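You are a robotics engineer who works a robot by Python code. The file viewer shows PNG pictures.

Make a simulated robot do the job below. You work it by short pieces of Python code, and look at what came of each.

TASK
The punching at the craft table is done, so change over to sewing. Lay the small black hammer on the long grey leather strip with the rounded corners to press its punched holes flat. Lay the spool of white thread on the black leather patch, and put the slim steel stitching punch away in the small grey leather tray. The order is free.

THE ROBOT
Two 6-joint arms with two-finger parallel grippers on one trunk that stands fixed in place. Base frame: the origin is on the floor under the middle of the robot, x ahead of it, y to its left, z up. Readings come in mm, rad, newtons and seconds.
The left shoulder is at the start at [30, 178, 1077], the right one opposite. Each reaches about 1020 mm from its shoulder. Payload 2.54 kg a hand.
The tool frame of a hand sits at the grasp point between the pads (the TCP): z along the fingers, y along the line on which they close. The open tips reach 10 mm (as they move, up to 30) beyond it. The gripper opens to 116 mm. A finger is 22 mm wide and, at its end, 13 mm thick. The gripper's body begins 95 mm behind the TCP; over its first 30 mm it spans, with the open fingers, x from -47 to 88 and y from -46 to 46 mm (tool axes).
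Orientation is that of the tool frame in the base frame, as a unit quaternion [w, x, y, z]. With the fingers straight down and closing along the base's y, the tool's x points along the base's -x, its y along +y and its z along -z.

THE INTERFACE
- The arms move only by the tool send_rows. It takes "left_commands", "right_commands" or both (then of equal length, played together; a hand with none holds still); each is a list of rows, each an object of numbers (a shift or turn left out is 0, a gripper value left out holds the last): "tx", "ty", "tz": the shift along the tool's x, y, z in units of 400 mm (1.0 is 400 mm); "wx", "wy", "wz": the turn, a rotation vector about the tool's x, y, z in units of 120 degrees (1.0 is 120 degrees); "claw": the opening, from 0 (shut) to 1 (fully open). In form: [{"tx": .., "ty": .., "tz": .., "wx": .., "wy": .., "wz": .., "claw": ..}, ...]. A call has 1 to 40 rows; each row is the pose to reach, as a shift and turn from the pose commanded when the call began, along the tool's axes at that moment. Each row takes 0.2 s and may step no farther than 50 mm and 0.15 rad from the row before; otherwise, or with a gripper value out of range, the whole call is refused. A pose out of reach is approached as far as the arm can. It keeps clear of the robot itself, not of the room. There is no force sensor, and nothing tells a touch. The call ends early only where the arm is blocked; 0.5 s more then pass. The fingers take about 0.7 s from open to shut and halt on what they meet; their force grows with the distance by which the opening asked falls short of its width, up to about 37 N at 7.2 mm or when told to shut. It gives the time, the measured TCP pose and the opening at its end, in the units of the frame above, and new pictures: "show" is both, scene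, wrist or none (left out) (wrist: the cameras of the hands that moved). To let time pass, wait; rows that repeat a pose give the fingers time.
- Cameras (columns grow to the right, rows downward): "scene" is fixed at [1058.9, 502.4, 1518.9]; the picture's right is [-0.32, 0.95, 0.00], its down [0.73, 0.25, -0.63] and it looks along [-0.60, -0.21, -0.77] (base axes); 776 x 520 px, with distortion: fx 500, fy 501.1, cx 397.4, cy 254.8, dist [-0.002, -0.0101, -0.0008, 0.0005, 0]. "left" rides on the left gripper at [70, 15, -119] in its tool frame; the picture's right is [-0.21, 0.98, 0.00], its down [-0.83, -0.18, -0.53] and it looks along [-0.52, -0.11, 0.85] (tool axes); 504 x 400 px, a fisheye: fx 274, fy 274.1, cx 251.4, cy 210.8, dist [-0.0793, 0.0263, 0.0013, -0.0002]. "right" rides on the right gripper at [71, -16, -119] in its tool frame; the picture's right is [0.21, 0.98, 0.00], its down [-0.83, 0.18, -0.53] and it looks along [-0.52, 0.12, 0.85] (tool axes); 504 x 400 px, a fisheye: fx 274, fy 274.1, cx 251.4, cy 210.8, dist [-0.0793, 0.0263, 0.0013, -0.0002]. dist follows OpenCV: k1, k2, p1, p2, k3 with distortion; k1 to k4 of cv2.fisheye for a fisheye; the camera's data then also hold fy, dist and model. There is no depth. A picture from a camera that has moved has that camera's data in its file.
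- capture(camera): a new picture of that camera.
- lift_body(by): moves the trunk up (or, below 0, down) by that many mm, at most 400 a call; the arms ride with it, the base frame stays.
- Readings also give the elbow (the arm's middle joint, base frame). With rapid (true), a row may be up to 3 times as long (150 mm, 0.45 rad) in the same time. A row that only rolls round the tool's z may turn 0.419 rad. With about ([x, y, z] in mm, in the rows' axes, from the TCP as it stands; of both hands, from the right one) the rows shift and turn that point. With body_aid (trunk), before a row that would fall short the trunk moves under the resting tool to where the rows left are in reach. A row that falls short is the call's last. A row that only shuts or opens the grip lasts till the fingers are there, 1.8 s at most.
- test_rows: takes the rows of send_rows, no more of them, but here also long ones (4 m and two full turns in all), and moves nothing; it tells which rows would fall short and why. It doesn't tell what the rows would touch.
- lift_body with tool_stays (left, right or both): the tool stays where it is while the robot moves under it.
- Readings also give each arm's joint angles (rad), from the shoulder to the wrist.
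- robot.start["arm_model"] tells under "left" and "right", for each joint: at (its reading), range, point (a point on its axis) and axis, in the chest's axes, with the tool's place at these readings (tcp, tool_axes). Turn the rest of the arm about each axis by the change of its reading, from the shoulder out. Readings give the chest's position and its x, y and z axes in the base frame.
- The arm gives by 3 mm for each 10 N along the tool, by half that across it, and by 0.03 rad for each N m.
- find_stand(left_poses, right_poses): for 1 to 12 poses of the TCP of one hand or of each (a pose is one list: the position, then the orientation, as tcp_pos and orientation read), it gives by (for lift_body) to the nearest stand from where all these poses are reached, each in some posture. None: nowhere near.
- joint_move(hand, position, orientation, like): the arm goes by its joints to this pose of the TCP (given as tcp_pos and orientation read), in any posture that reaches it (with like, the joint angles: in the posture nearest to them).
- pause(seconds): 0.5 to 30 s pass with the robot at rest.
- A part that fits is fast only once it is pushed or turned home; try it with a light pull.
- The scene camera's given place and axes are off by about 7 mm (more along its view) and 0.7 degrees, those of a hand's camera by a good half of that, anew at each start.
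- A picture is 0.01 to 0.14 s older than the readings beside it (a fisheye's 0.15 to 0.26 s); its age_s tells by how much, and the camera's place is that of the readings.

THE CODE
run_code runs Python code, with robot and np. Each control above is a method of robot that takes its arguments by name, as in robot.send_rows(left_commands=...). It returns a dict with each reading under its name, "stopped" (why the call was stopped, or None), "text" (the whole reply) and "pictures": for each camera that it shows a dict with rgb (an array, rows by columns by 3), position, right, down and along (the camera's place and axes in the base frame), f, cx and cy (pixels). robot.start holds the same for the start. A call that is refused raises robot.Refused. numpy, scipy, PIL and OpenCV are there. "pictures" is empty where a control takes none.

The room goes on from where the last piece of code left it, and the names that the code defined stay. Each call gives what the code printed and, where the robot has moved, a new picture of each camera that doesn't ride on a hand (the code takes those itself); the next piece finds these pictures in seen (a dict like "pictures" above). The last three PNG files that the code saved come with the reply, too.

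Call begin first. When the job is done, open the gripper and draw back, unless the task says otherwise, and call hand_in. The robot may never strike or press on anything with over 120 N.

Request:
begin()

```text
The code runs in /workdir/runs/start0.
time: 0.0
left_tcp_pos: [375.8, 418.1, 1026.3]
left_orientation: [-0.001, 0.0, 1.0, -0.001]
left_width: 116.1
left_joint angles: [0.609, 0.087, 0.0, 2.068, 0.002, 1.569, -0.611]
left_elbow: [56.2, 194.4, 1429.6]
right_tcp_pos: [549.9, 38.5, 988.2]
right_orientation: [-0.001, 0.001, 1.0, -0.001]
right_width: 116.1
right_joint angles: [-0.393, 0.506, 0.0, 2.049, 0.0, 1.569, 0.393]
right_elbow: [190.9, -111.6, 1385.6]
trunk travel left (down, up): [-125.0, 415.0]
chest position: [3.6, 1.1, 1075.8]
chest axes: [[1.0, 0.0, -0.0025], [0.0, 1.0, -0.0012], [0.0025, 0.0012, 1.0]]
at 0 s; pictures: scene
```

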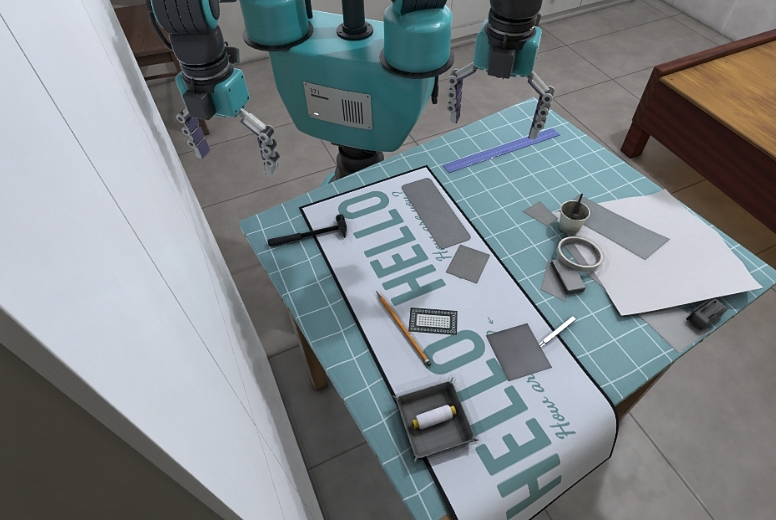

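```python
from PIL import Image
import cv2, json
print({k:(v if k!='pictures' else None) for k,v in robot.start.items() if k not in('text',)})
pics={}
for c in ['scene','left','right']:
    r=robot.capture(camera=c)
    p=r['pictures'][c]; pics[c]=p
    print(c,{k:v for k,v in p.items() if k!='rgb'})
Image.fromarray(pics['scene']['rgb']).crop((230,120,776,520)).resize((1638,1200),Image.LANCZOS).save('s.png')
for c in ['left','right']:
    Image.fromarray(pics[c]['rgb']).resize((1008,800),Image.LANCZOS).save(c+'.png')
```

```text
{'stopped': None, 'time': 0.0, 'left_tcp_pos': [375.8, 418.1, 1026.3], 'left_orientation': [-0.001, 0.0, 1.0, -0.001], 'left_width': 116.1, 'left_joint angles': [0.609, 0.087, 0.0, 2.068, 0.002, 1.569, -0.611], 'left_elbow': [56.2, 194.4, 1429.6], 'right_tcp_pos': [549.9, 38.5, 988.2], 'right_orientation': [-0.001, 0.001, 1.0, -0.001], 'right_width': 116.1, 'right_joint angles': [-0.393, 0.506, 0.0, 2.049, 0.0, 1.569, 0.393], 'right_elbow': [190.9, -111.6, 1385.6], 'trunk travel left (down, up)': [-125.0, 415.0], 'chest position': [3.6, 1.1, 1075.8], 'chest axes': [[1.0, 0.0, -0.0025], [0.0, 1.0, -0.0012], [0.0025, 0.0012, 1.0]], 'pictures': None, 'arm_model': {'left': {'at': [0.60982, 0.08727, 0.0, 2.06822, 0.00105, 1.56905, -0.61017], 'range': [[-2.25147, 2.25147], [-0.90757, 1.46608], [0.0, 0.0], [0.48869, 2.9147], [-2.86234, 2.86234], [-2.00713, 2.00713], [-3.00197, 3.00197]], 'point': [[27.8, 177.0, -162.2], [27.3, 176.9, 1.6], [34.7, 182.0, 107.3], [51.7, 194.1, 353.9], [287.2, 358.6, 199.0], [369.2, 415.8, 199.2], [369.5, 415.9, 134.2]], 'axis': [[-0.0025, -0.0012, 1.0], [0.0, 0.0, 0.0], [0.0, 0.0, 0.0], [0.0, 0.0, 0.0], [-0.8197, -0.5728, -0.0027], [-0.5728, 0.8197, -0.0015], [-0.0045, -0.0012, 1.0]], 'slides': [False, False, False, False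, False, False, False], 'tcp': [370.3, 416.2, -45.7], 'tool_axes': [[-1.0, 0.0002, -0.0045], [0.0002, 1.0, 0.0012], [0.0045, 0.0012, -1.0]]}, 'right': {'at': [-0.39305, 0.50527, 0.0, 2.04814, -0.00052, 1.5694, 0.39305], 'range': [[-2.25147, 2.25147], [-0.90757, 1.46608], [0.0, 0.0], [0.48869, 2.9147], [-2.86234, 2.86234], [-2.00713, 2.00713], [-3.00197, 3.00197]], 'point': [[27.8, -179.2, -162.6], [27.4, -179.4, 1.2], [74.6, -159.8, 94.1], [184.7, -114.2, 311.1], [452.9, -3.0, 161.9], [545.2, 35.3, 162.1], [545.5, 35.4, 97.1]], 'axis': [[0.0025, 0.0012, -1.0], [0.0, 0.0, 0.0], [0.0, 0.0, 0.0], [0.0, 0.0, 0.0], [0.9237, 0.383, 0.0027], [-0.383, 0.9237, -0.0003], [0.004, 0.0013, -1.0]], 'slides': [False, False, False, False, False, False, False], 'tcp': [546.2, 35.6, -82.9], 'tool_axes': [[-1.0, 0.0, -0.004], [0.0, 1.0, 0.0013], [0.004, 0.0013, -1.0]]}}}
scene {'position': array([1058.9,  502.4, 1518.9]), 'right': array([-0.3246,  0.9459,  0.    ]), 'down': array([ 0.732 ,  0.2512, -0.6333]), 'along': array([-0.599 , -0.2055, -0.7739]), 'f': 500.0, 'cx': 397.4, 'cy': 254.8, 'fy': 501.1, 'dist': array([-0.002 , -0.0101, -0.0008,  0.0005,  0.    ]), 'model': 'radial', 'age_s': 0.049}
left {'position': array([ 305. ,  434.3, 1144.9]), 'right': array([ 2.157e-01,  9.764e-01, -6.000e-04]), 'down': array([ 0.8263, -0.1823,  0.5329]), 'along': array([ 0.5202, -0.1154, -0.8462]), 'f': 274.0, 'cx': 251.4, 'cy': 210.8, 'fy': 274.1, 'dist': array([-0.0793,  0.0263,  0.0013, -0.0002]), 'model': 'fisheye', 'age_s': 0.19}
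right {'position': array([ 480.6,   21.7, 1109.8]), 'right': array([-0.2134,  0.977 ,  0.0012]), 'down': array([0.8267, 0.1799, 0.533 ]), 'along': array([ 0.5205,  0.1147, -0.8462]), 'f': 274.0, 'cx': 251.4, 'cy': 210.8, 'fy': 274.1, 'dist': array([-0.0793,  0.0263,  0.0013, -0.0002]), 'model': 'fisheye', 'age_s': 0.231}
at 0 s; pictures: s.png, left.png, right.png
```

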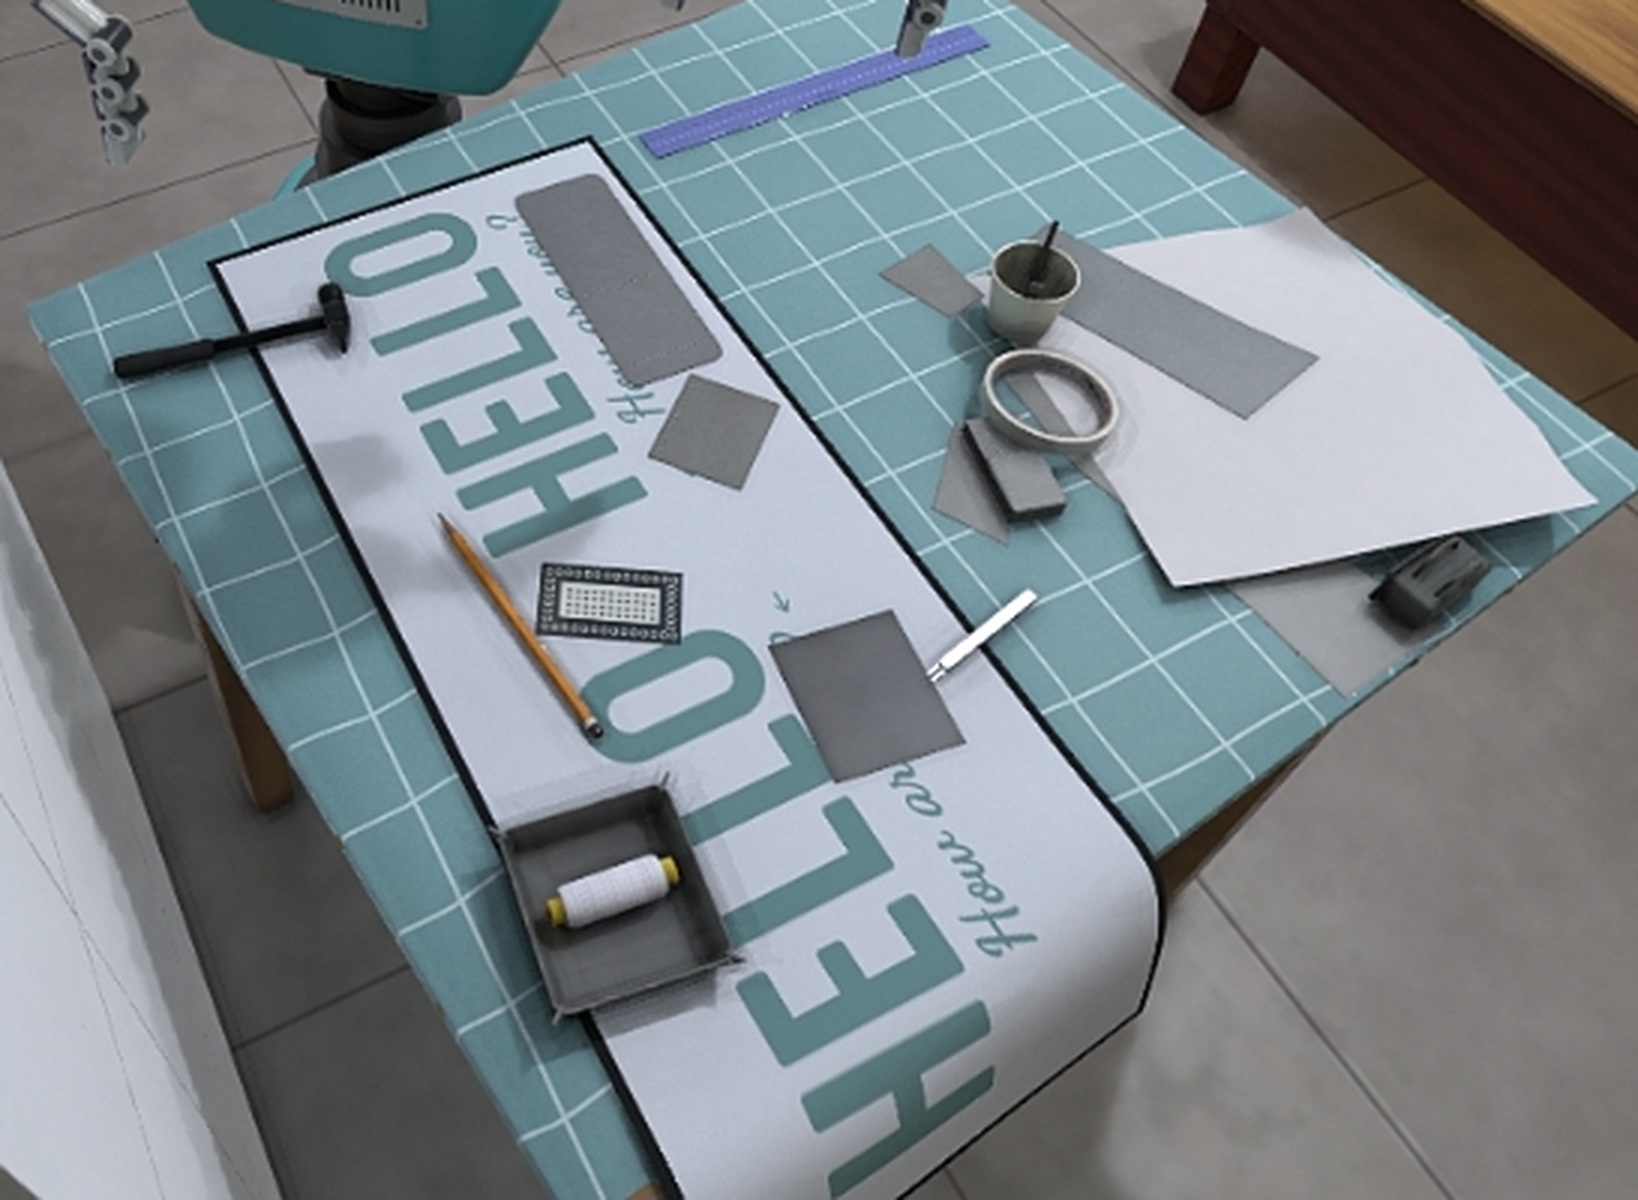

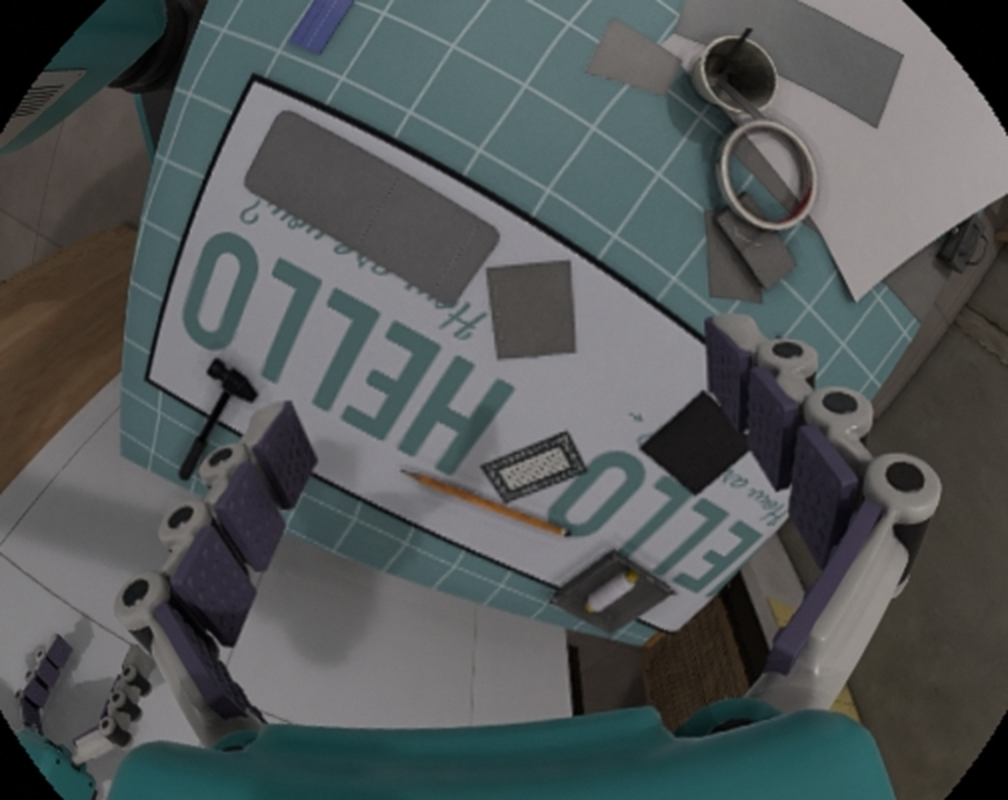

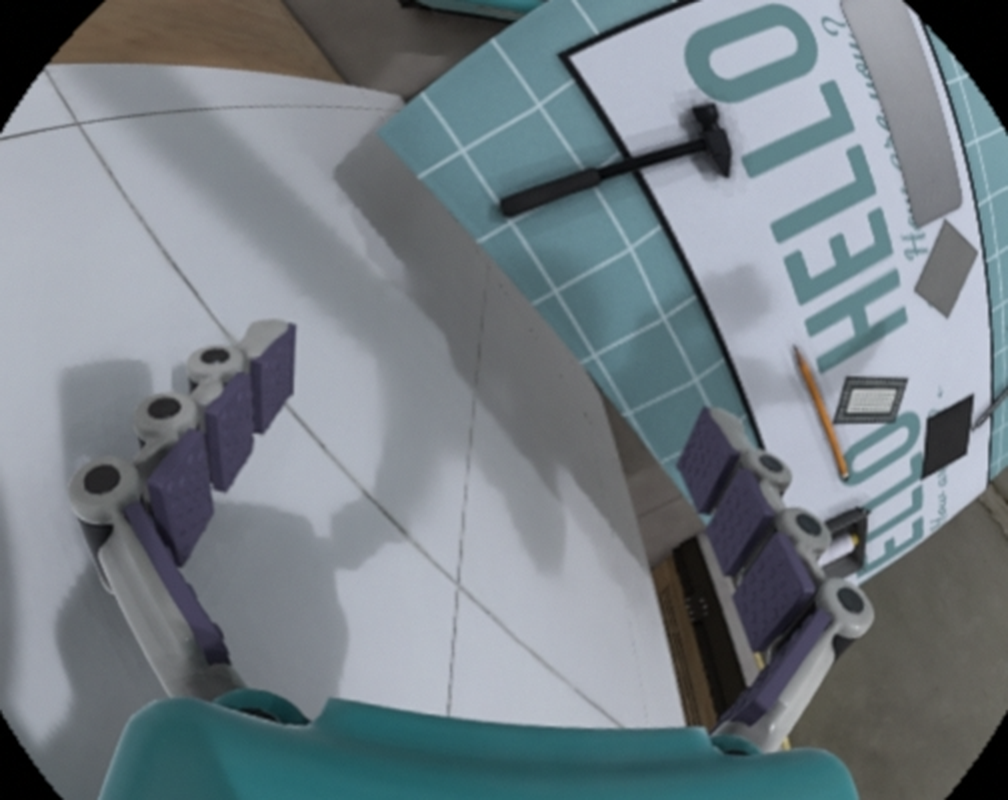

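```python
from scipy.spatial.transform import Rotation as Rot
def ray(p,u,v):
    K=np.array([[p['f'],0,p['cx']],[0,p['fy'],p['cy']],[0,0,1.]])
    pt=np.array([[[u,v]]],float)
    if p['model']=='fisheye':
        n=cv2.fisheye.undistortPoints(pt,K,np.array(p['dist'],float))[0,0]
    else:
        n=cv2.undistortPoints(pt,K,np.array(p['dist'],float))[0,0]
    d=n[0]*np.array(p['right'])+n[1]*np.array(p['down'])+np.array(p['along'])
    return np.array(p['position'],float),d/np.linalg.norm(d)
def onz(p,u,v,z):
    o,d=ray(p,u,v); return o+d*(z-o[2])/d[2]
def proj(p,P):
    P=np.atleast_2d(np.array(P,float))-p['position']
    c=np.stack([P@p['right'],P@p['down'],P@p['along']],1)
    K=np.array([[p['f'],0,p['cx']],[0,p['fy'],p['cy']],[0,0,1.]])
    if p['model']=='fisheye':
        r=np.hypot(c[:,0],c[:,1]); th=np.arctan2(r,c[:,2]); k=p['dist']
        td=th*(1+k[0]*th**2+k[1]*th**4+k[2]*th**6+k[3]*th**8)
        s=td/np.maximum(r,1e-9)
        return np.stack([p['f']*c[:,0]*s+p['cx'],p['fy']*c[:,1]*s+p['cy']],1)
    return cv2.projectPoints(c.reshape(-1,1,3),np.zeros(3),np.zeros(3),K,np.array(p['dist'],float))[0][:,0]
def tri(*obs):
    A=np.zeros((3,3));b=np.zeros(3);rs=[]
    for p,u,v in obs:
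        o,d=ray(p,u,v);M=np.eye(3)-np.outer(d,d);A+=M;b+=M@o;rs.append((o,M))
    X=np.linalg.solve(A,b)
    return X.round(1),[round(float(np.linalg.norm(M@(X-o))),1) for o,M in rs]
S,L,R=pics['scene'],pics['left'],pics['right']
def sc(u,v): return (S,230+(u+.5)/3-.5,120+(v+.5)/3-.5)
def h(p,u,v,k=2): return (p,(u+.5)/k-.5,(v+.5)/k-.5)
print('runner corner',tri(sc(210,262),h(L,146,380),h(R,560,54)))
print('runner corner2',tri(sc(592,137),h(L,253,74)))
print('sq',tri(sc(690,373),h(L,487,268),h(R,946,220)))
print('sq',tri(sc(779,405),h(L,570,260),h(R,978,256)))
print('sq',tri(sc(741,490),h(L,576,352),h(R,948,318)))
print('sq',tri(sc(648,456),h(L,497,358),h(R,915,291)))
print('patch',tri(sc(769,646),h(L,641,447)))
print('patch',tri(sc(892,609),h(L,704,391)))
print('patch',tri(sc(836,783),h(L,696,494)))
print('hammer end',tri(sc(116,368),h(L,185,477),h(R,503,208)))
print('hammer peen',tri(sc(345,352),h(L,256,397),h(R,727,176)))
```

```text
runner corner (array([420.8,  53.9, 757.5]), [9.8, 1.2, 9.5])
runner corner2 (array([213.8, 279.4, 775.4]), [4.3, 4.3])
sq (array([411.1, 402.7, 757.4]), [9.4, 4.1, 7.5])
sq (array([419.5, 464.5, 757.5]), [9.7, 5.7, 8.3])
sq (array([492.9, 456. , 756.7]), [9.7, 4.9, 6.7])
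sq (array([485.6, 394. , 756.9]), [9.4, 4.7, 7.2])
patch (array([592.3, 499.4, 760.4]), [5.1, 5.1])
patch (array([546.5, 560.9, 761.6]), [6.5, 6.5])
patch (array([663.2, 552. , 758.5]), [5.5, 5.5])
hammer end (array([533.2,  41.9, 763.5]), [8.4, 1.9, 8.7])
hammer peen (array([468.5, 178.9, 761.4]), [8.4, 2.8, 7.2])
at 0 s; pictures: none, as the robot has not moved
```

```python
from PIL import ImageDraw
def ortho(p,z,x0,x1,y0,y1,res=1.0,grid=50,name=None,marks=()):
    # picture: up = +x, left = +y
    xs=np.arange(x1,x0,-res); ys=np.arange(y1,y0,-res)
    X,Y=np.meshgrid(xs,ys,indexing='ij')
    uv=proj(p,np.stack([X.ravel(),Y.ravel(),np.full(X.size,z)],1)).reshape(X.shape+(2,)).astype(np.float32)
    im=cv2.remap(p['rgb'],uv[...,0],uv[...,1],cv2.INTER_CUBIC)
    I=Image.fromarray(im); d=ImageDraw.Draw(I,'RGBA')
    if grid:
        for x in range(int(np.ceil(x0/grid))*grid,int(x1),grid):
            r=(x1-x)/res; d.line([(0,r),(I.width,r)],fill=(255,255,0,60)); d.text((2,r+1),str(x),fill=(255,0,0,255))
        for y in range(int(np.ceil(y0/grid))*grid,int(y1),grid):
            c=(y1-y)/res; d.line([(c,0),(c,I.height)],fill=(255,255,0,60)); d.text((c+2,2),str(y),fill=(255,0,0,255))
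    for m in marks:
        c,r=(y1-m[1])/res,(x1-m[0])/res; d.ellipse([c-2,r-2,c+2,r+2],fill=(255,0,255,255))
    if name: I.save(name)
    return I
ortho(S,757,100,1000,-150,950,1.0,name='o_s.png')
ortho(L,757,100,1000,-150,950,1.0,name='o_l.png')
ortho(R,757,100,1000,-150,950,1.0,name='o_r.png')
```

```text
at 0 s; pictures: o_s.png, o_l.png, o_r.png
```

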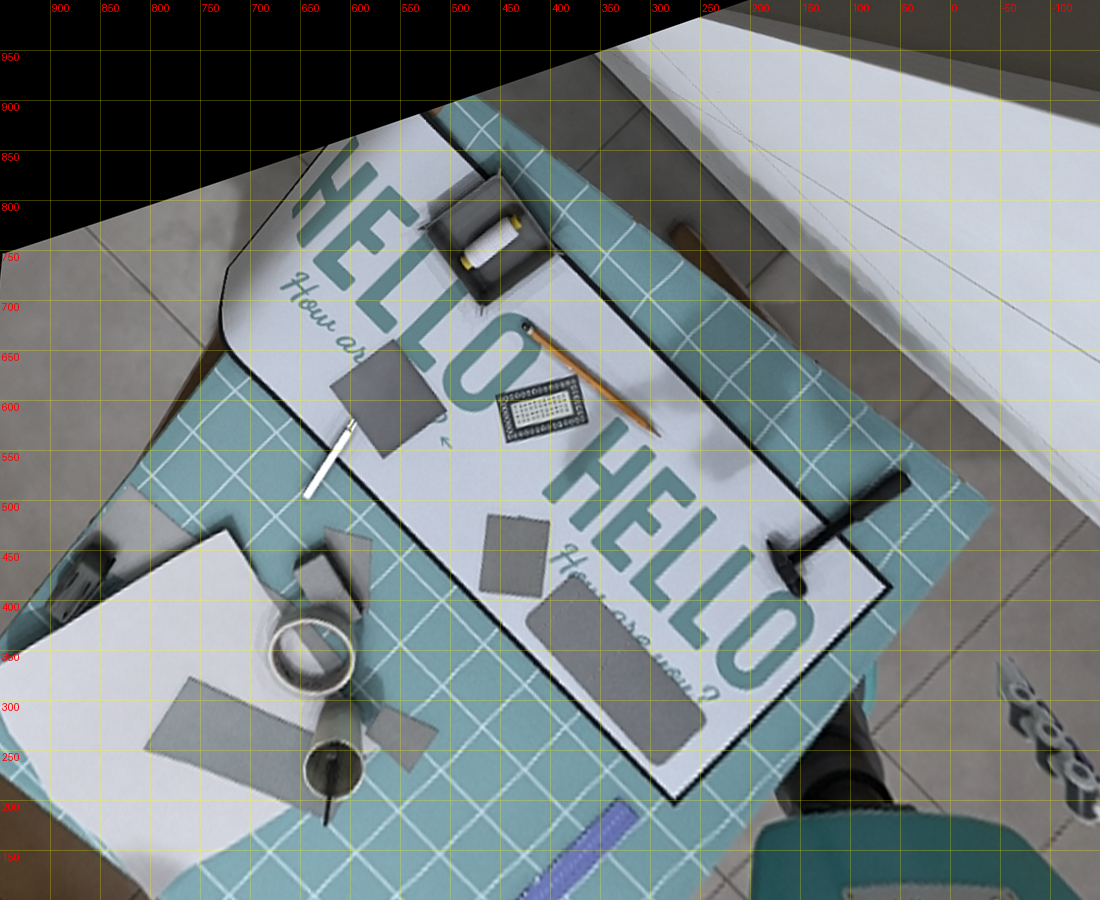

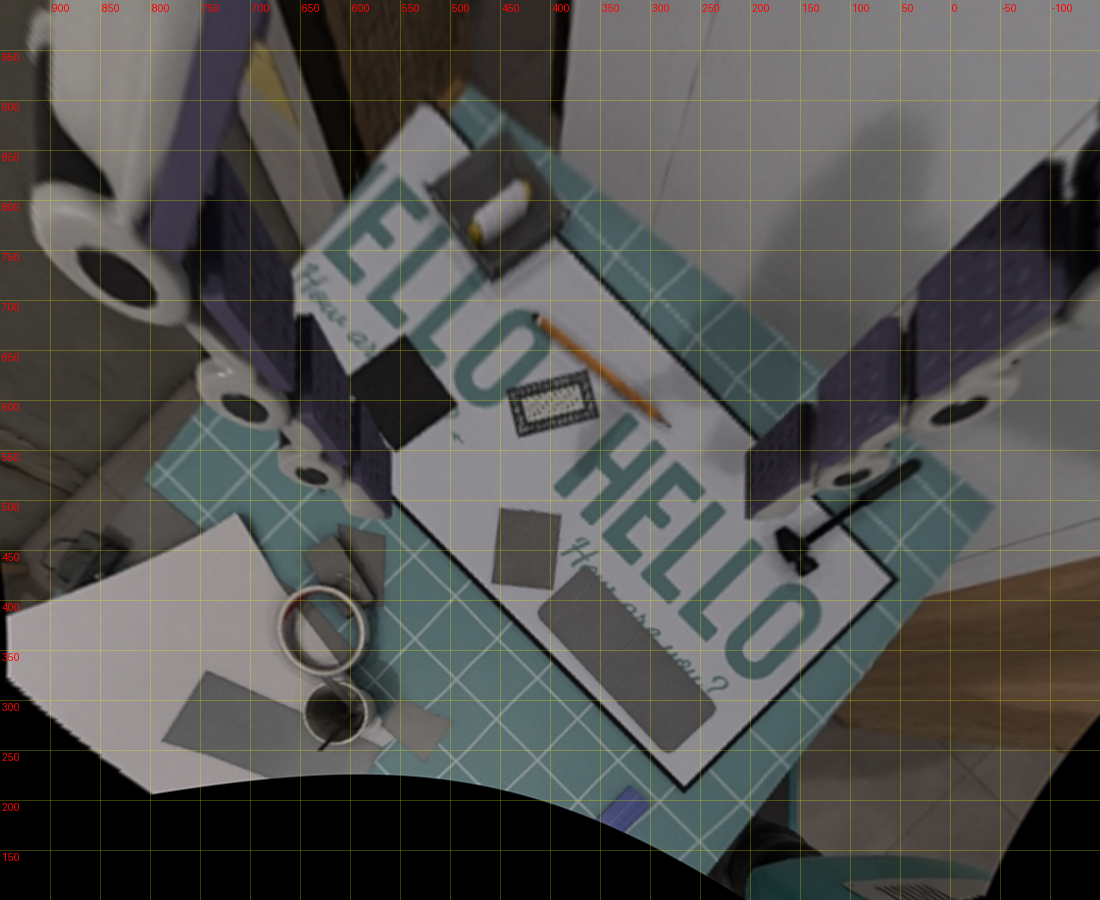

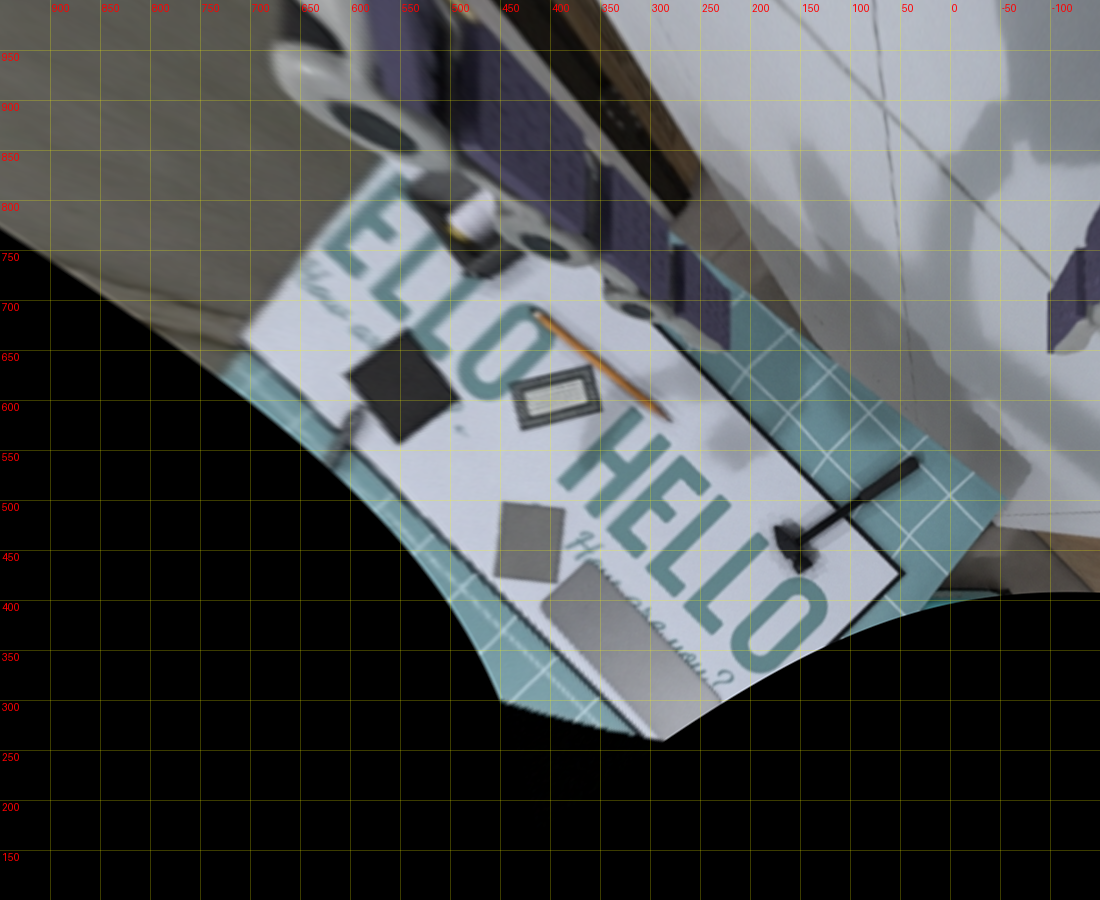

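```python
def q2R(q): return Rot.from_quat([q[1],q[2],q[3],q[0]]).as_matrix()
def R2q(M):
    q=Rot.from_matrix(M).as_quat(); return [float(q[3]),float(q[0]),float(q[1]),float(q[2])]
D0=np.diag([-1.,1,-1])
def ori(yaw,tilt=0,tdir=None):
    # yaw: deg about z; tilt: fingers lean toward heading tdir (deg)
    M=Rot.from_euler('z',yaw,degrees=True).as_matrix()@D0
    if tilt:
        t=np.radians(yaw if tdir is None else tdir)
        M=Rot.from_rotvec(np.radians(tilt)*np.array([np.sin(t),-np.cos(t),0])).as_matrix()@M
    return M
st=dict(robot.start)
cmd={a:(np.array(st[a+'_tcp_pos'],float),q2R(st[a+'_orientation'])) for a in('left','right')}
def upd(r):
    for k,v in r.items():
        if k not in('pictures','text'): st[k]=v
def pose(a): return np.array(st[a+'_tcp_pos'],float),q2R(st[a+'_orientation'])
def mkrows(a,wps,step=30,rstep=0.11,claw=None,ease=True):
    p0,R0=cmd[a]; rows=[]; pp,Rp=p0,R0
    for P,M in wps:
        P=np.array(P,float); M=Rp if M is None else M
        rv=Rot.from_matrix(Rp.T@M).as_rotvec()
        n=max(1,int(np.ceil(max(np.linalg.norm(P-pp)/step,np.linalg.norm(rv)/rstep))))
        fs=[(i+1)/n for i in range(n)]
        if ease and n>=3:
            w=np.array([.5]+[1]*(n-1)+[.5]); fs=np.cumsum(w)/w.sum()
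        for f in fs:
            Pi=pp+(P-pp)*f; Mi=Rp@Rot.from_rotvec(rv*f).as_matrix()
            t=R0.T@(Pi-p0)/400; w_=Rot.from_matrix(R0.T@Mi).as_rotvec()/np.radians(120)
            row=dict(zip(['tx','ty','tz','wx','wy','wz'],map(float,list(t)+list(w_))))
            if claw is not None: row['claw']=float(claw)
            rows.append(row)
        pp,Rp=P,M
    return rows,(pp,Rp)
def info(a):
    P,M=pose(a)
    print(a,'t',st['time'],'pos',P,'err',(P-cmd[a][0]).round(1),'rerr',Rot.from_matrix(M@cmd[a][1].T).as_rotvec().round(3),'w',st[a+'_width'],'j',st[a+'_joint angles'],'stop',st['stopped'])
def go(a,P,M=None,step=30,rstep=0.11,claw=None,via=(),test=True):
    rows,end=mkrows(a,list(via)+[(P,M)],step,rstep,claw)
    r=robot.send_rows(**{a+'_commands':rows}); upd(r)
    cmd[a]=end
    info(a)
    if r['stopped']:
        print(r['text']); cmd[a]=pose(a); raise RuntimeError('stopped')
    return r
def test(a,P,M=None,via=()):
    rows,end=mkrows(a,list(via)+[(P,M)],45,0.14,ease=False)
    r=robot.test_rows(**{a+'_commands':rows}); print(r['text'])
def grip(a,w,n=3):
    r=robot.send_rows(**{a+'_commands':[{'claw':float(np.clip(w/116,0,1))}]*n}); upd(r); info(a)
views=[('scene',S,None),('left',L,pose('left')),('right',R,pose('right'))]
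def snap(c,name=None,k=2,keep=True):
    r=robot.capture(camera=c); upd(r); p=r['pictures'][c]
    if keep: views.append((c,p,pose(c) if c!='scene' else None))
    if name: Image.fromarray(p['rgb']).resize((p['rgb'].shape[1]*k,p['rgb'].shape[0]*k),Image.LANCZOS).save(name)
    return p
for uv in [(230,274),(300,475),(320,518),(170,140),(120,20)]:
    print(uv,onz(S,*uv,0).round())
for t in (0,10,15,20,25):
    print(t); test('left',[765,460,775],ori(35,t,21),via=[([600,450,950],ori(35,t,21))])
```

```text
(230, 274) [ 180. -473.    0.]
(300, 475) [751.  99.   0.]
(320, 518) [835. 201.   0.]
(170, 140) [ -436. -1174.     0.]
(120, 20) [-1371. -2210.    -0.]
0
left hand would fall short: row 12 (row 12: joint 2 at its end (1 is at the shoulder); short by 22.0 mm and 0.0 rad; no clear posture reaches the last pose from here; it does with the tool turned by [0.297, -0.436, 0.0] rad about the base axes; with body_aid the robot looks for a place from which the rows are in reach)
10
every row is in reach
15
every row is in reach
20
every row is in reach
25
every row is in reach
at 0 s; pictures: scene
```

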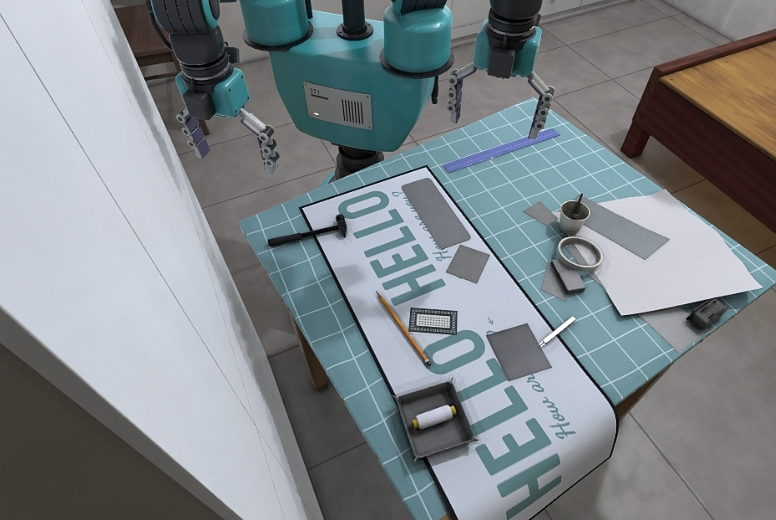

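```python
go('left',[500,560,940],ori(0)); a1=snap('left','a1.png')
go('left',[560,560,900],ori(60)); a2=snap('left','a2.png')
go('left',[680,440,920],ori(30,10,21)); a3=snap('left','a3.png')
```

```text
left t 3.1 pos [499.9 561.  942.3] err [-0.1  1.   2.3] rerr [-0.002  0.004  0.   ] w 116.1 j [0.684, 0.668, 0.0, 2.096, 0.002, 1.569, -0.684] stop None
left t 5.9 pos [560.3 558.6 902.1] err [ 0.3 -1.4  2.1] rerr [-0.003 -0.002  0.003] w 116.1 j [0.625, 0.841, 0.0, 2.086, 0.003, 1.566, 0.424] stop None
left t 7.8 pos [678.2 438.8 922.1] err [-1.8 -1.2  2.1] rerr [ 0.003 -0.004  0.002] w 116.1 j [0.382, 0.827, 0.0, 2.044, 0.002, 1.388, 0.143] stop None
at 8 s; pictures: scene, a1.png, a2.png, a3.png
```

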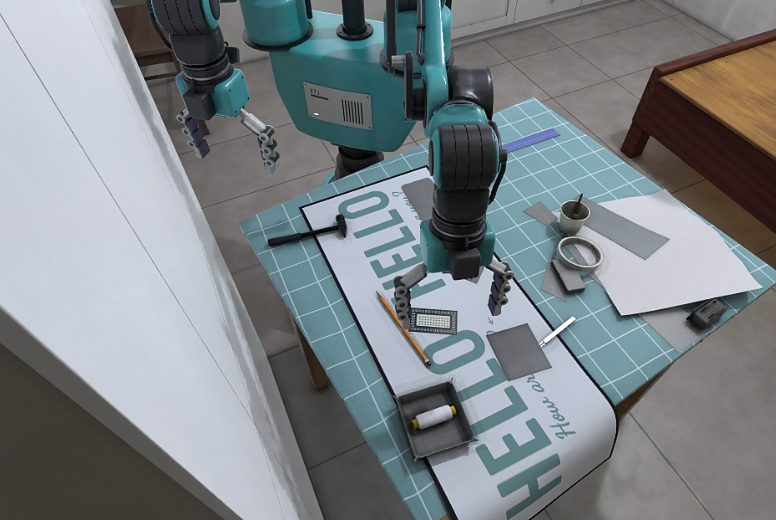

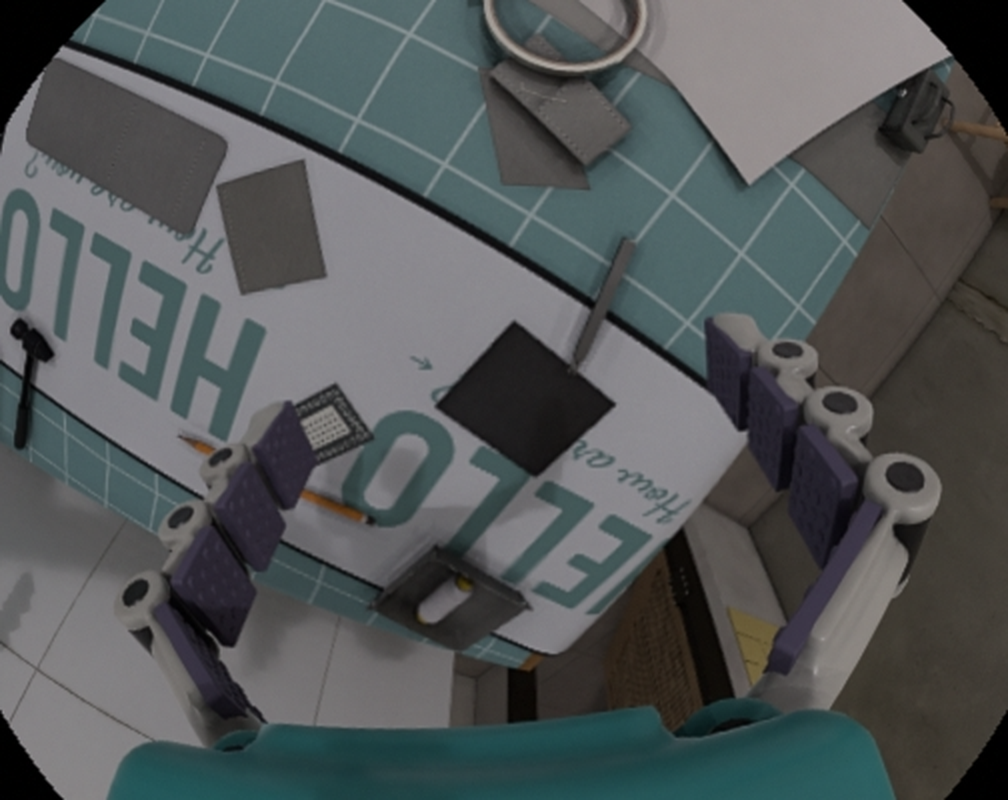

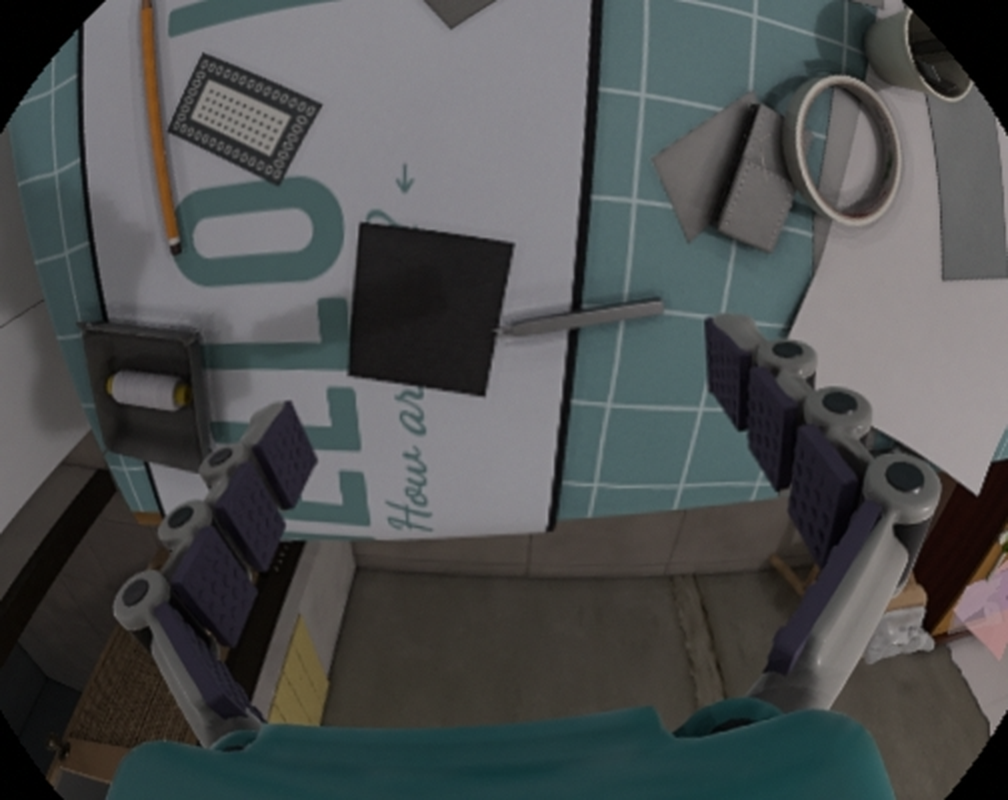

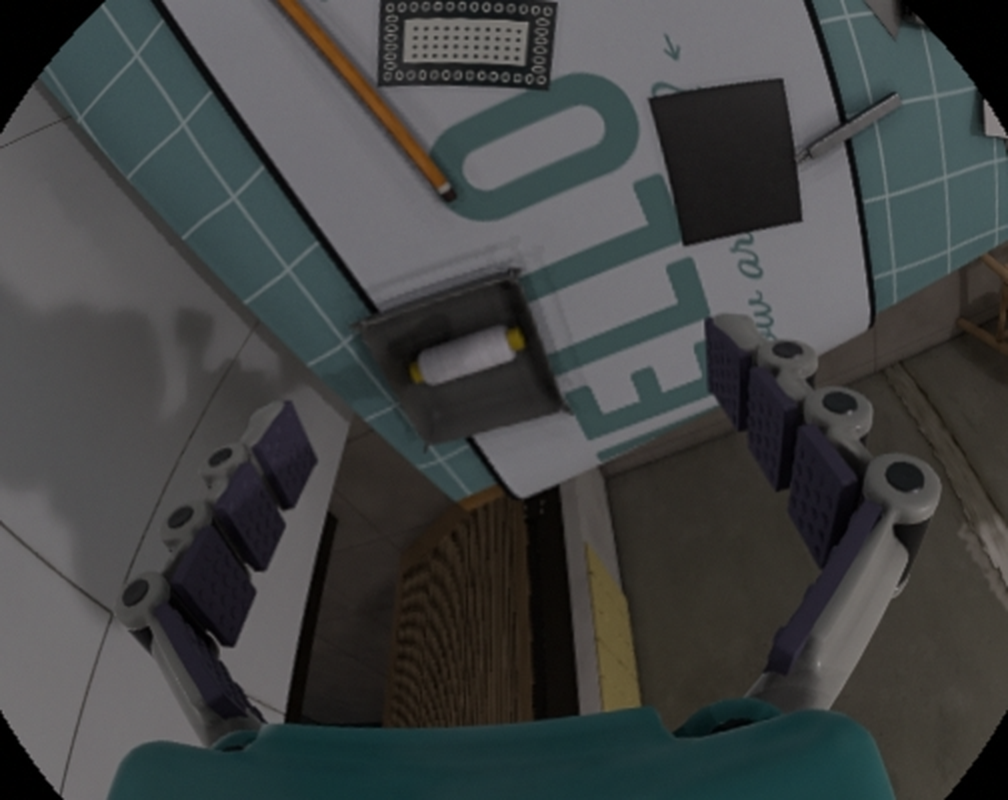

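```python
go('left',[700,500,900],ori(-45,10,21)); a4=snap('left','a4.png')
go('left',[530,610,890],ori(-31)); a5=snap('left','a5.png')
go('left',[520,480,920],ori(-100)); a6=snap('left','a6.png')
```

```text
left t 10.9 pos [698.3 499.8 903. ] err [-1.7 -0.2  3. ] rerr [ 0.002 -0.    -0.002] w 116.1 j [0.452, 0.981, 0.0, 1.967, 0.012, 1.393, -1.243] stop None
left t 13.0 pos [529.  612.  891.7] err [-1.   2.   1.7] rerr [ 0.001 -0.002 -0.006] w 116.1 j [0.714, 0.878, 0.0, 2.093, -0.002, 1.564, -1.26] stop None
left t 15.9 pos [518.2 478.8 921.8] err [-1.8 -1.2  1.8] rerr [ 0.003 -0.003 -0.002] w 116.1 j [0.552, 0.623, 0.0, 2.204, 0.0, 1.566, -2.3] stop None
at 16 s; pictures: scene, a4.png, a5.png, a6.png
```

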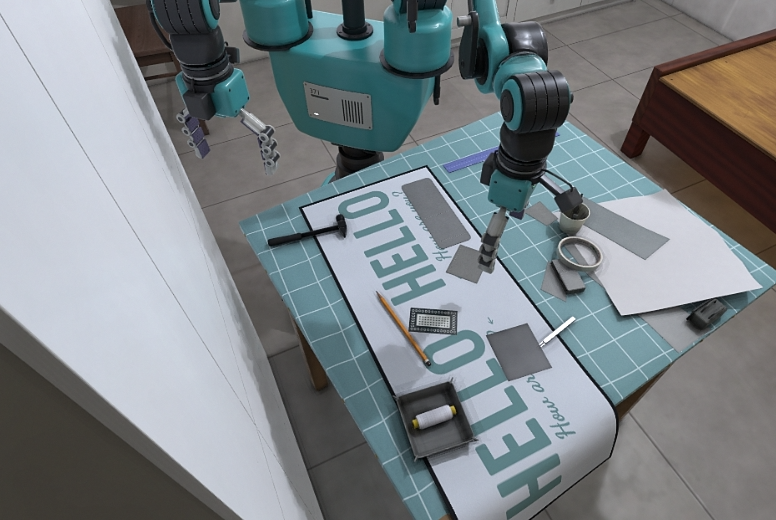

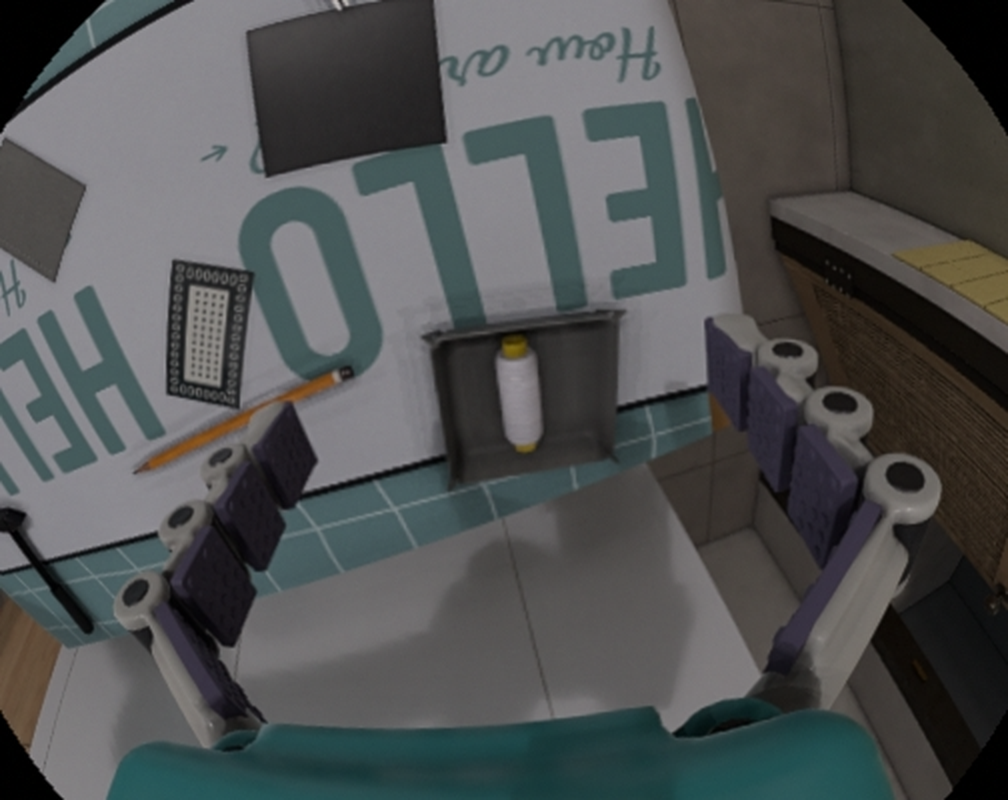

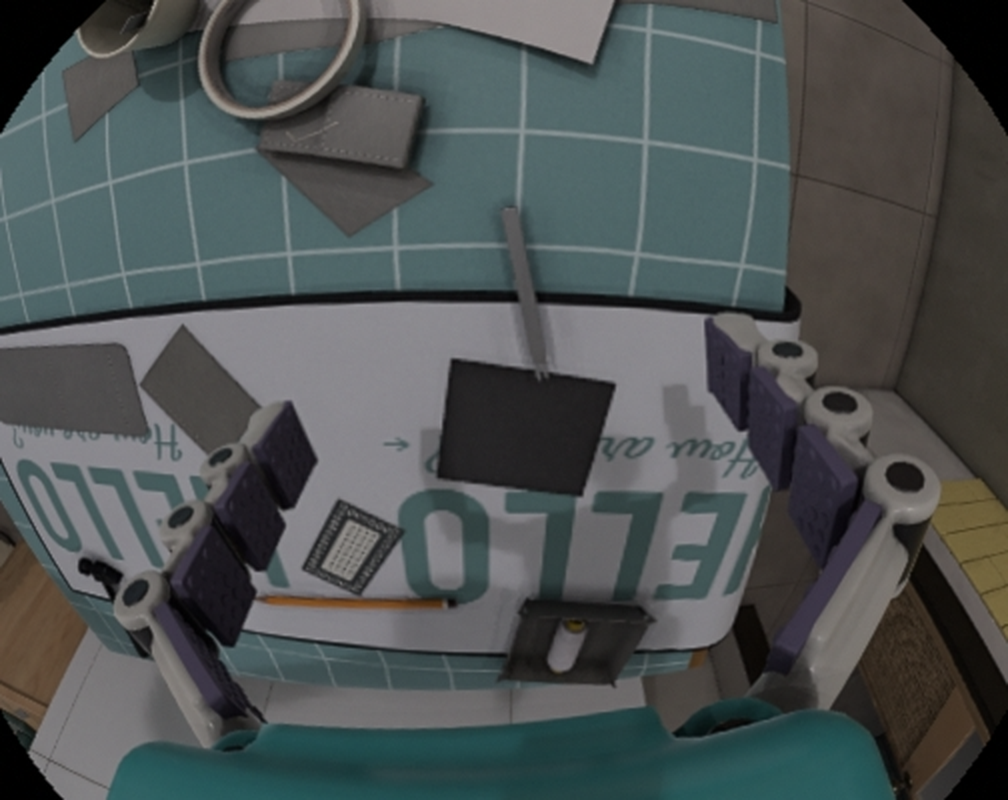

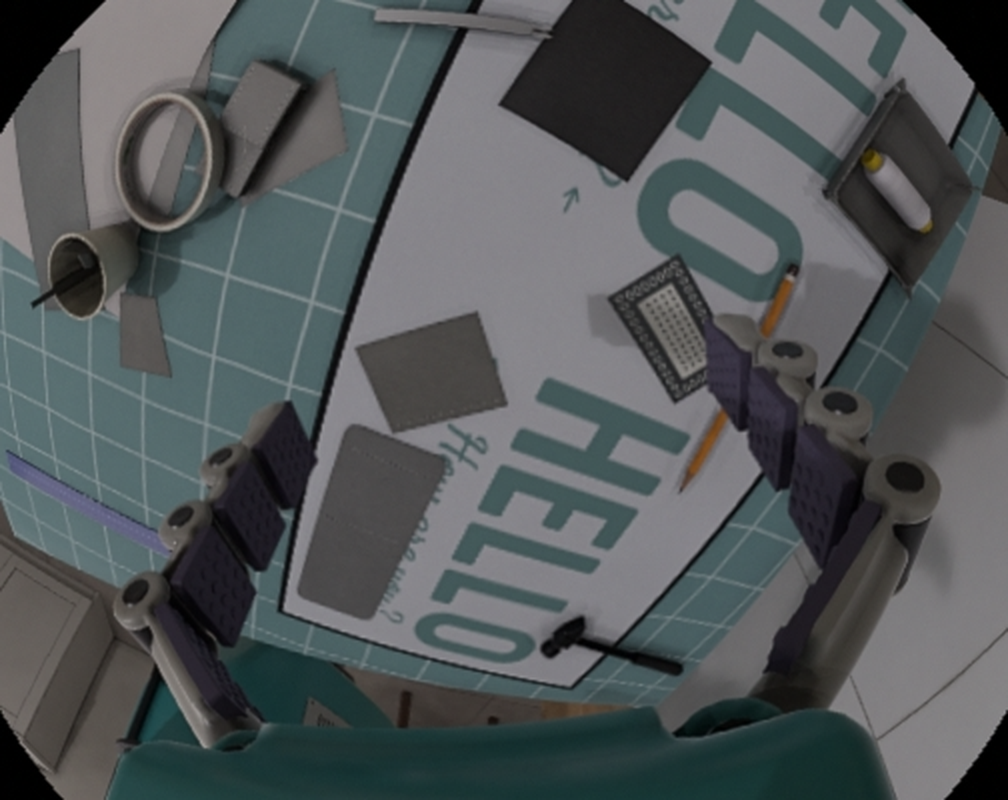

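```python
from scipy.optimize import least_squares
from scipy.sparse import lil_matrix
corr={'scene':np.zeros(6),'left':np.zeros(6),'right':np.zeros(6)}
ZT=757.
def fix(c,p,k=None):
    k=corr[c] if k is None else k
    A=np.stack([p['right'],p['down'],p['along']],1)
    u,_,vt=np.linalg.svd(A);A=u@vt
    q=dict(p); q['position']=p['position']+A@k[:3]
    B=A@Rot.from_rotvec(k[3:]/1000).as_matrix()
    q['right'],q['down'],q['along']=B.T
    return q
X0,X1,Y0,Y1=150,950,-80,900
def gray(c,p):
    return cv2.GaussianBlur(np.array(ortho(fix(c,p),ZT,X0,X1,Y0,Y1,1.0,0).convert('L')).astype(np.float32),(0,0),1.0)
def calib(thr=0.9,srch=22):
    global ZT
    G=gray('scene',S)
    mask=np.full(G.shape,255,np.uint8)
    def ex(x,y,r): cv2.circle(mask,(int(Y1-y),int(X1-x)),r,0,-1)
    mask[:]=0
    cv2.fillPoly(mask,[np.array([(Y1-y,X1-x) for x,y in[(490,-20),(860,480),(640,700),(520,790),(160,560),(160,300)]],np.int32)],255)
    for e in[(765,460,90),(340,640,70),(240,615,75),(420,620,60),(440,160,45),(500,90,45),(530,50,30),(545,620,25),(510,640,25),(575,600,25),(670,420,22),(640,380,15),(610,340,15),(580,300,20)]: ex(*e)
    pts=cv2.goodFeaturesToTrack(G,250,0.02,14,mask=mask,blockSize=7)[:,0].round().astype(int)
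    W=16; obs=[]
    for vi,(c,p,_) in enumerate(views):
        g=gray(c,p); pf=fix(c,p)
        for j,(u,v) in enumerate(pts):
            if min(u,v)<W+srch or v+W+srch>=G.shape[0] or u+W+srch>=G.shape[1]: continue
            if vi==0: du=dv=0
            else:
                m=cv2.matchTemplate(g[v-W-srch:v+W+srch+1,u-W-srch:u+W+srch+1],G[v-W:v+W+1,u-W:u+W+1],cv2.TM_CCOEFF_NORMED)
                _,mx,_,(a,b)=cv2.minMaxLoc(m)
                if mx<thr or min(a,b)==0 or max(a,b)==2*srch: continue
                du=a-srch+.5*(m[b,a-1]-m[b,a+1])/(m[b,a-1]-2*mx+m[b,a+1]); dv=b-srch+.5*(m[b-1,a]-m[b+1,a])/(m[b-1,a]-2*mx+m[b+1,a])
            uv=proj(pf,[X1-v-dv,Y1-u-du,ZT])[0]
            if c!='scene' and not(10<uv[0]<494 and 8<uv[1]<345): continue
            obs.append((vi,j,*uv))
    obs=np.array(obs); nv=len(views); n=len(pts)
    names=['scene','left','right']
    x0=np.concatenate([corr[c] for c in names]+[[ZT],np.zeros(6*nv),np.stack([X1-pts[:,1],Y1-pts[:,0]],1).ravel()])
    o=19+6*nv
    sel=[obs[obs[:,0]==vi] for vi in range(nv)]
    def res(x):
        P=np.c_[x[o:].reshape(-1,2),np.full(n,x[18])]; out=[]
        for vi,(c,p,_) in enumerate(views):
            s=sel[vi]
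            if len(s)==0: continue
            i=names.index(c); q=fix(c,p,x[6*i:6*i+6]+x[19+6*vi:25+6*vi])
            out.append(((proj(q,P[s[:,1].astype(int)])-s[:,2:])/0.4).ravel())
        out.append(x[:18]/np.array([7,7,10,12,12,12]+[3,3,3,6,6,6]*2))
        out.append(x[19:o]/np.tile([.4,.4,.4,1.2,1.2,1.2],nv))
        out.append((x[o:]-x0[o:])/100)
        return np.concatenate(out)
    r=least_squares(res,x0,loss='soft_l1',max_nfev=25)
    x=r.x
    for i,c in enumerate(names): corr[c]=x[6*i:6*i+6]
    ZT=x[18]
    C=np.linalg.inv(r.jac.T@r.jac)
    print('n',[len(s) for s in sel],'med res px',np.median(abs(r.fun[:2*len(obs)]))*.4,'ZT',ZT,'+-',C[18,18]**.5)
    print({c:v.round(1) for c,v in corr.items()}); print(np.sqrt(np.diag(C))[:18].round(1)); print(x[19:o].reshape(-1,6).round(1))
import time;t=time.time()
calib(0.85,24);calib(0.9,6);print(time.time()-t)
```

```text
n [164, 141, 107, 113, 49, 37, 66, 100, 118] med res px 0.13173468909657515 ZT 752.8181690877907 +- 4.305166411398597
{'scene': array([-1.5, -1.2,  5. , -3.8, -1.1,  3.7]), 'left': array([10.2, -2.9, -3.6,  7.9, -9.4,  4.8]), 'right': array([15.3, -6.8, -5.1,  5.5, -7. ,  0.2])}
[2.  3.  3.6 1.7 2.8 3.1 1.9 2.6 3.2 1.1 2.2 3.1 3.2 2.8 3.5 2.  2.9 3.3]
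[[ -0.   -0.    0.   -0.    0.    0.2]
 [  1.7  -0.2  -0.3   1.1  -0.8  -0.4]
 [ -0.2   0.4  -0.    0.2  -0.3   0.1]
 [  0.4   0.2   0.3  -1.2   0.4   1.6]
 [  1.4   6.7   3.9  -0.8  -0.5   9.5]
 [  0.1   1.6   0.4  -1.    2.8  -0.3]
 [ -6.2  -0.8  -0.7  -0.1  -1.4  -2.5]
 [ -4.   -0.4  -0.4   2.6  -1.4   1.5]
 [-14.6  -0.2  -0.2   0.9   5.5  -8.9]]
n [170, 129, 101, 104, 7, 37, 4, 87, 2] med res px 0.11390811871585527 ZT 749.3789917319053 +- 2.4309178332784303
{'scene': array([-3.8,  2.5,  0.1, -4.9, -6.2, -3.5]), 'left': array([ 5.8,  0.8,  0.1,  9.9, -4.5, -2.9]), 'right': array([ 5.8, -1.8, -0. ,  6.4, -1.4, -6.7])}
[1.7 2.  1.9 1.7 2.2 2.1 0.7 1.3 1.7 1.4 1.6 1.9 1.6 1.5 1.9 2.  2.3 2.5]
[[-0.   0.   0.  -0.  -0.1 -0. ]
 [ 0.3 -0.  -0.2  0.3 -0.8 -0.4]
 [ 0.  -0.  -0.   0.2 -0.1 -0.2]
 [ 0.7 -0.1  0.6  0.2  0.5  1.8]
 [-0.2  0.1 -0.4 -0.  -0.4 -0.2]
 [-0.2  0.4  0.1 -0.4  1.5 -1. ]
 [-0.2 -0.  -0.1  0.1 -0.8  0.1]
 [-0.7 -1.   0.   2.2 -2.1  1.4]
 [ 0.4  0.3 -0.  -1.7 11.8 -1.1]]
53.50283694267273
at 16 s; pictures: none, as the robot has not moved
```

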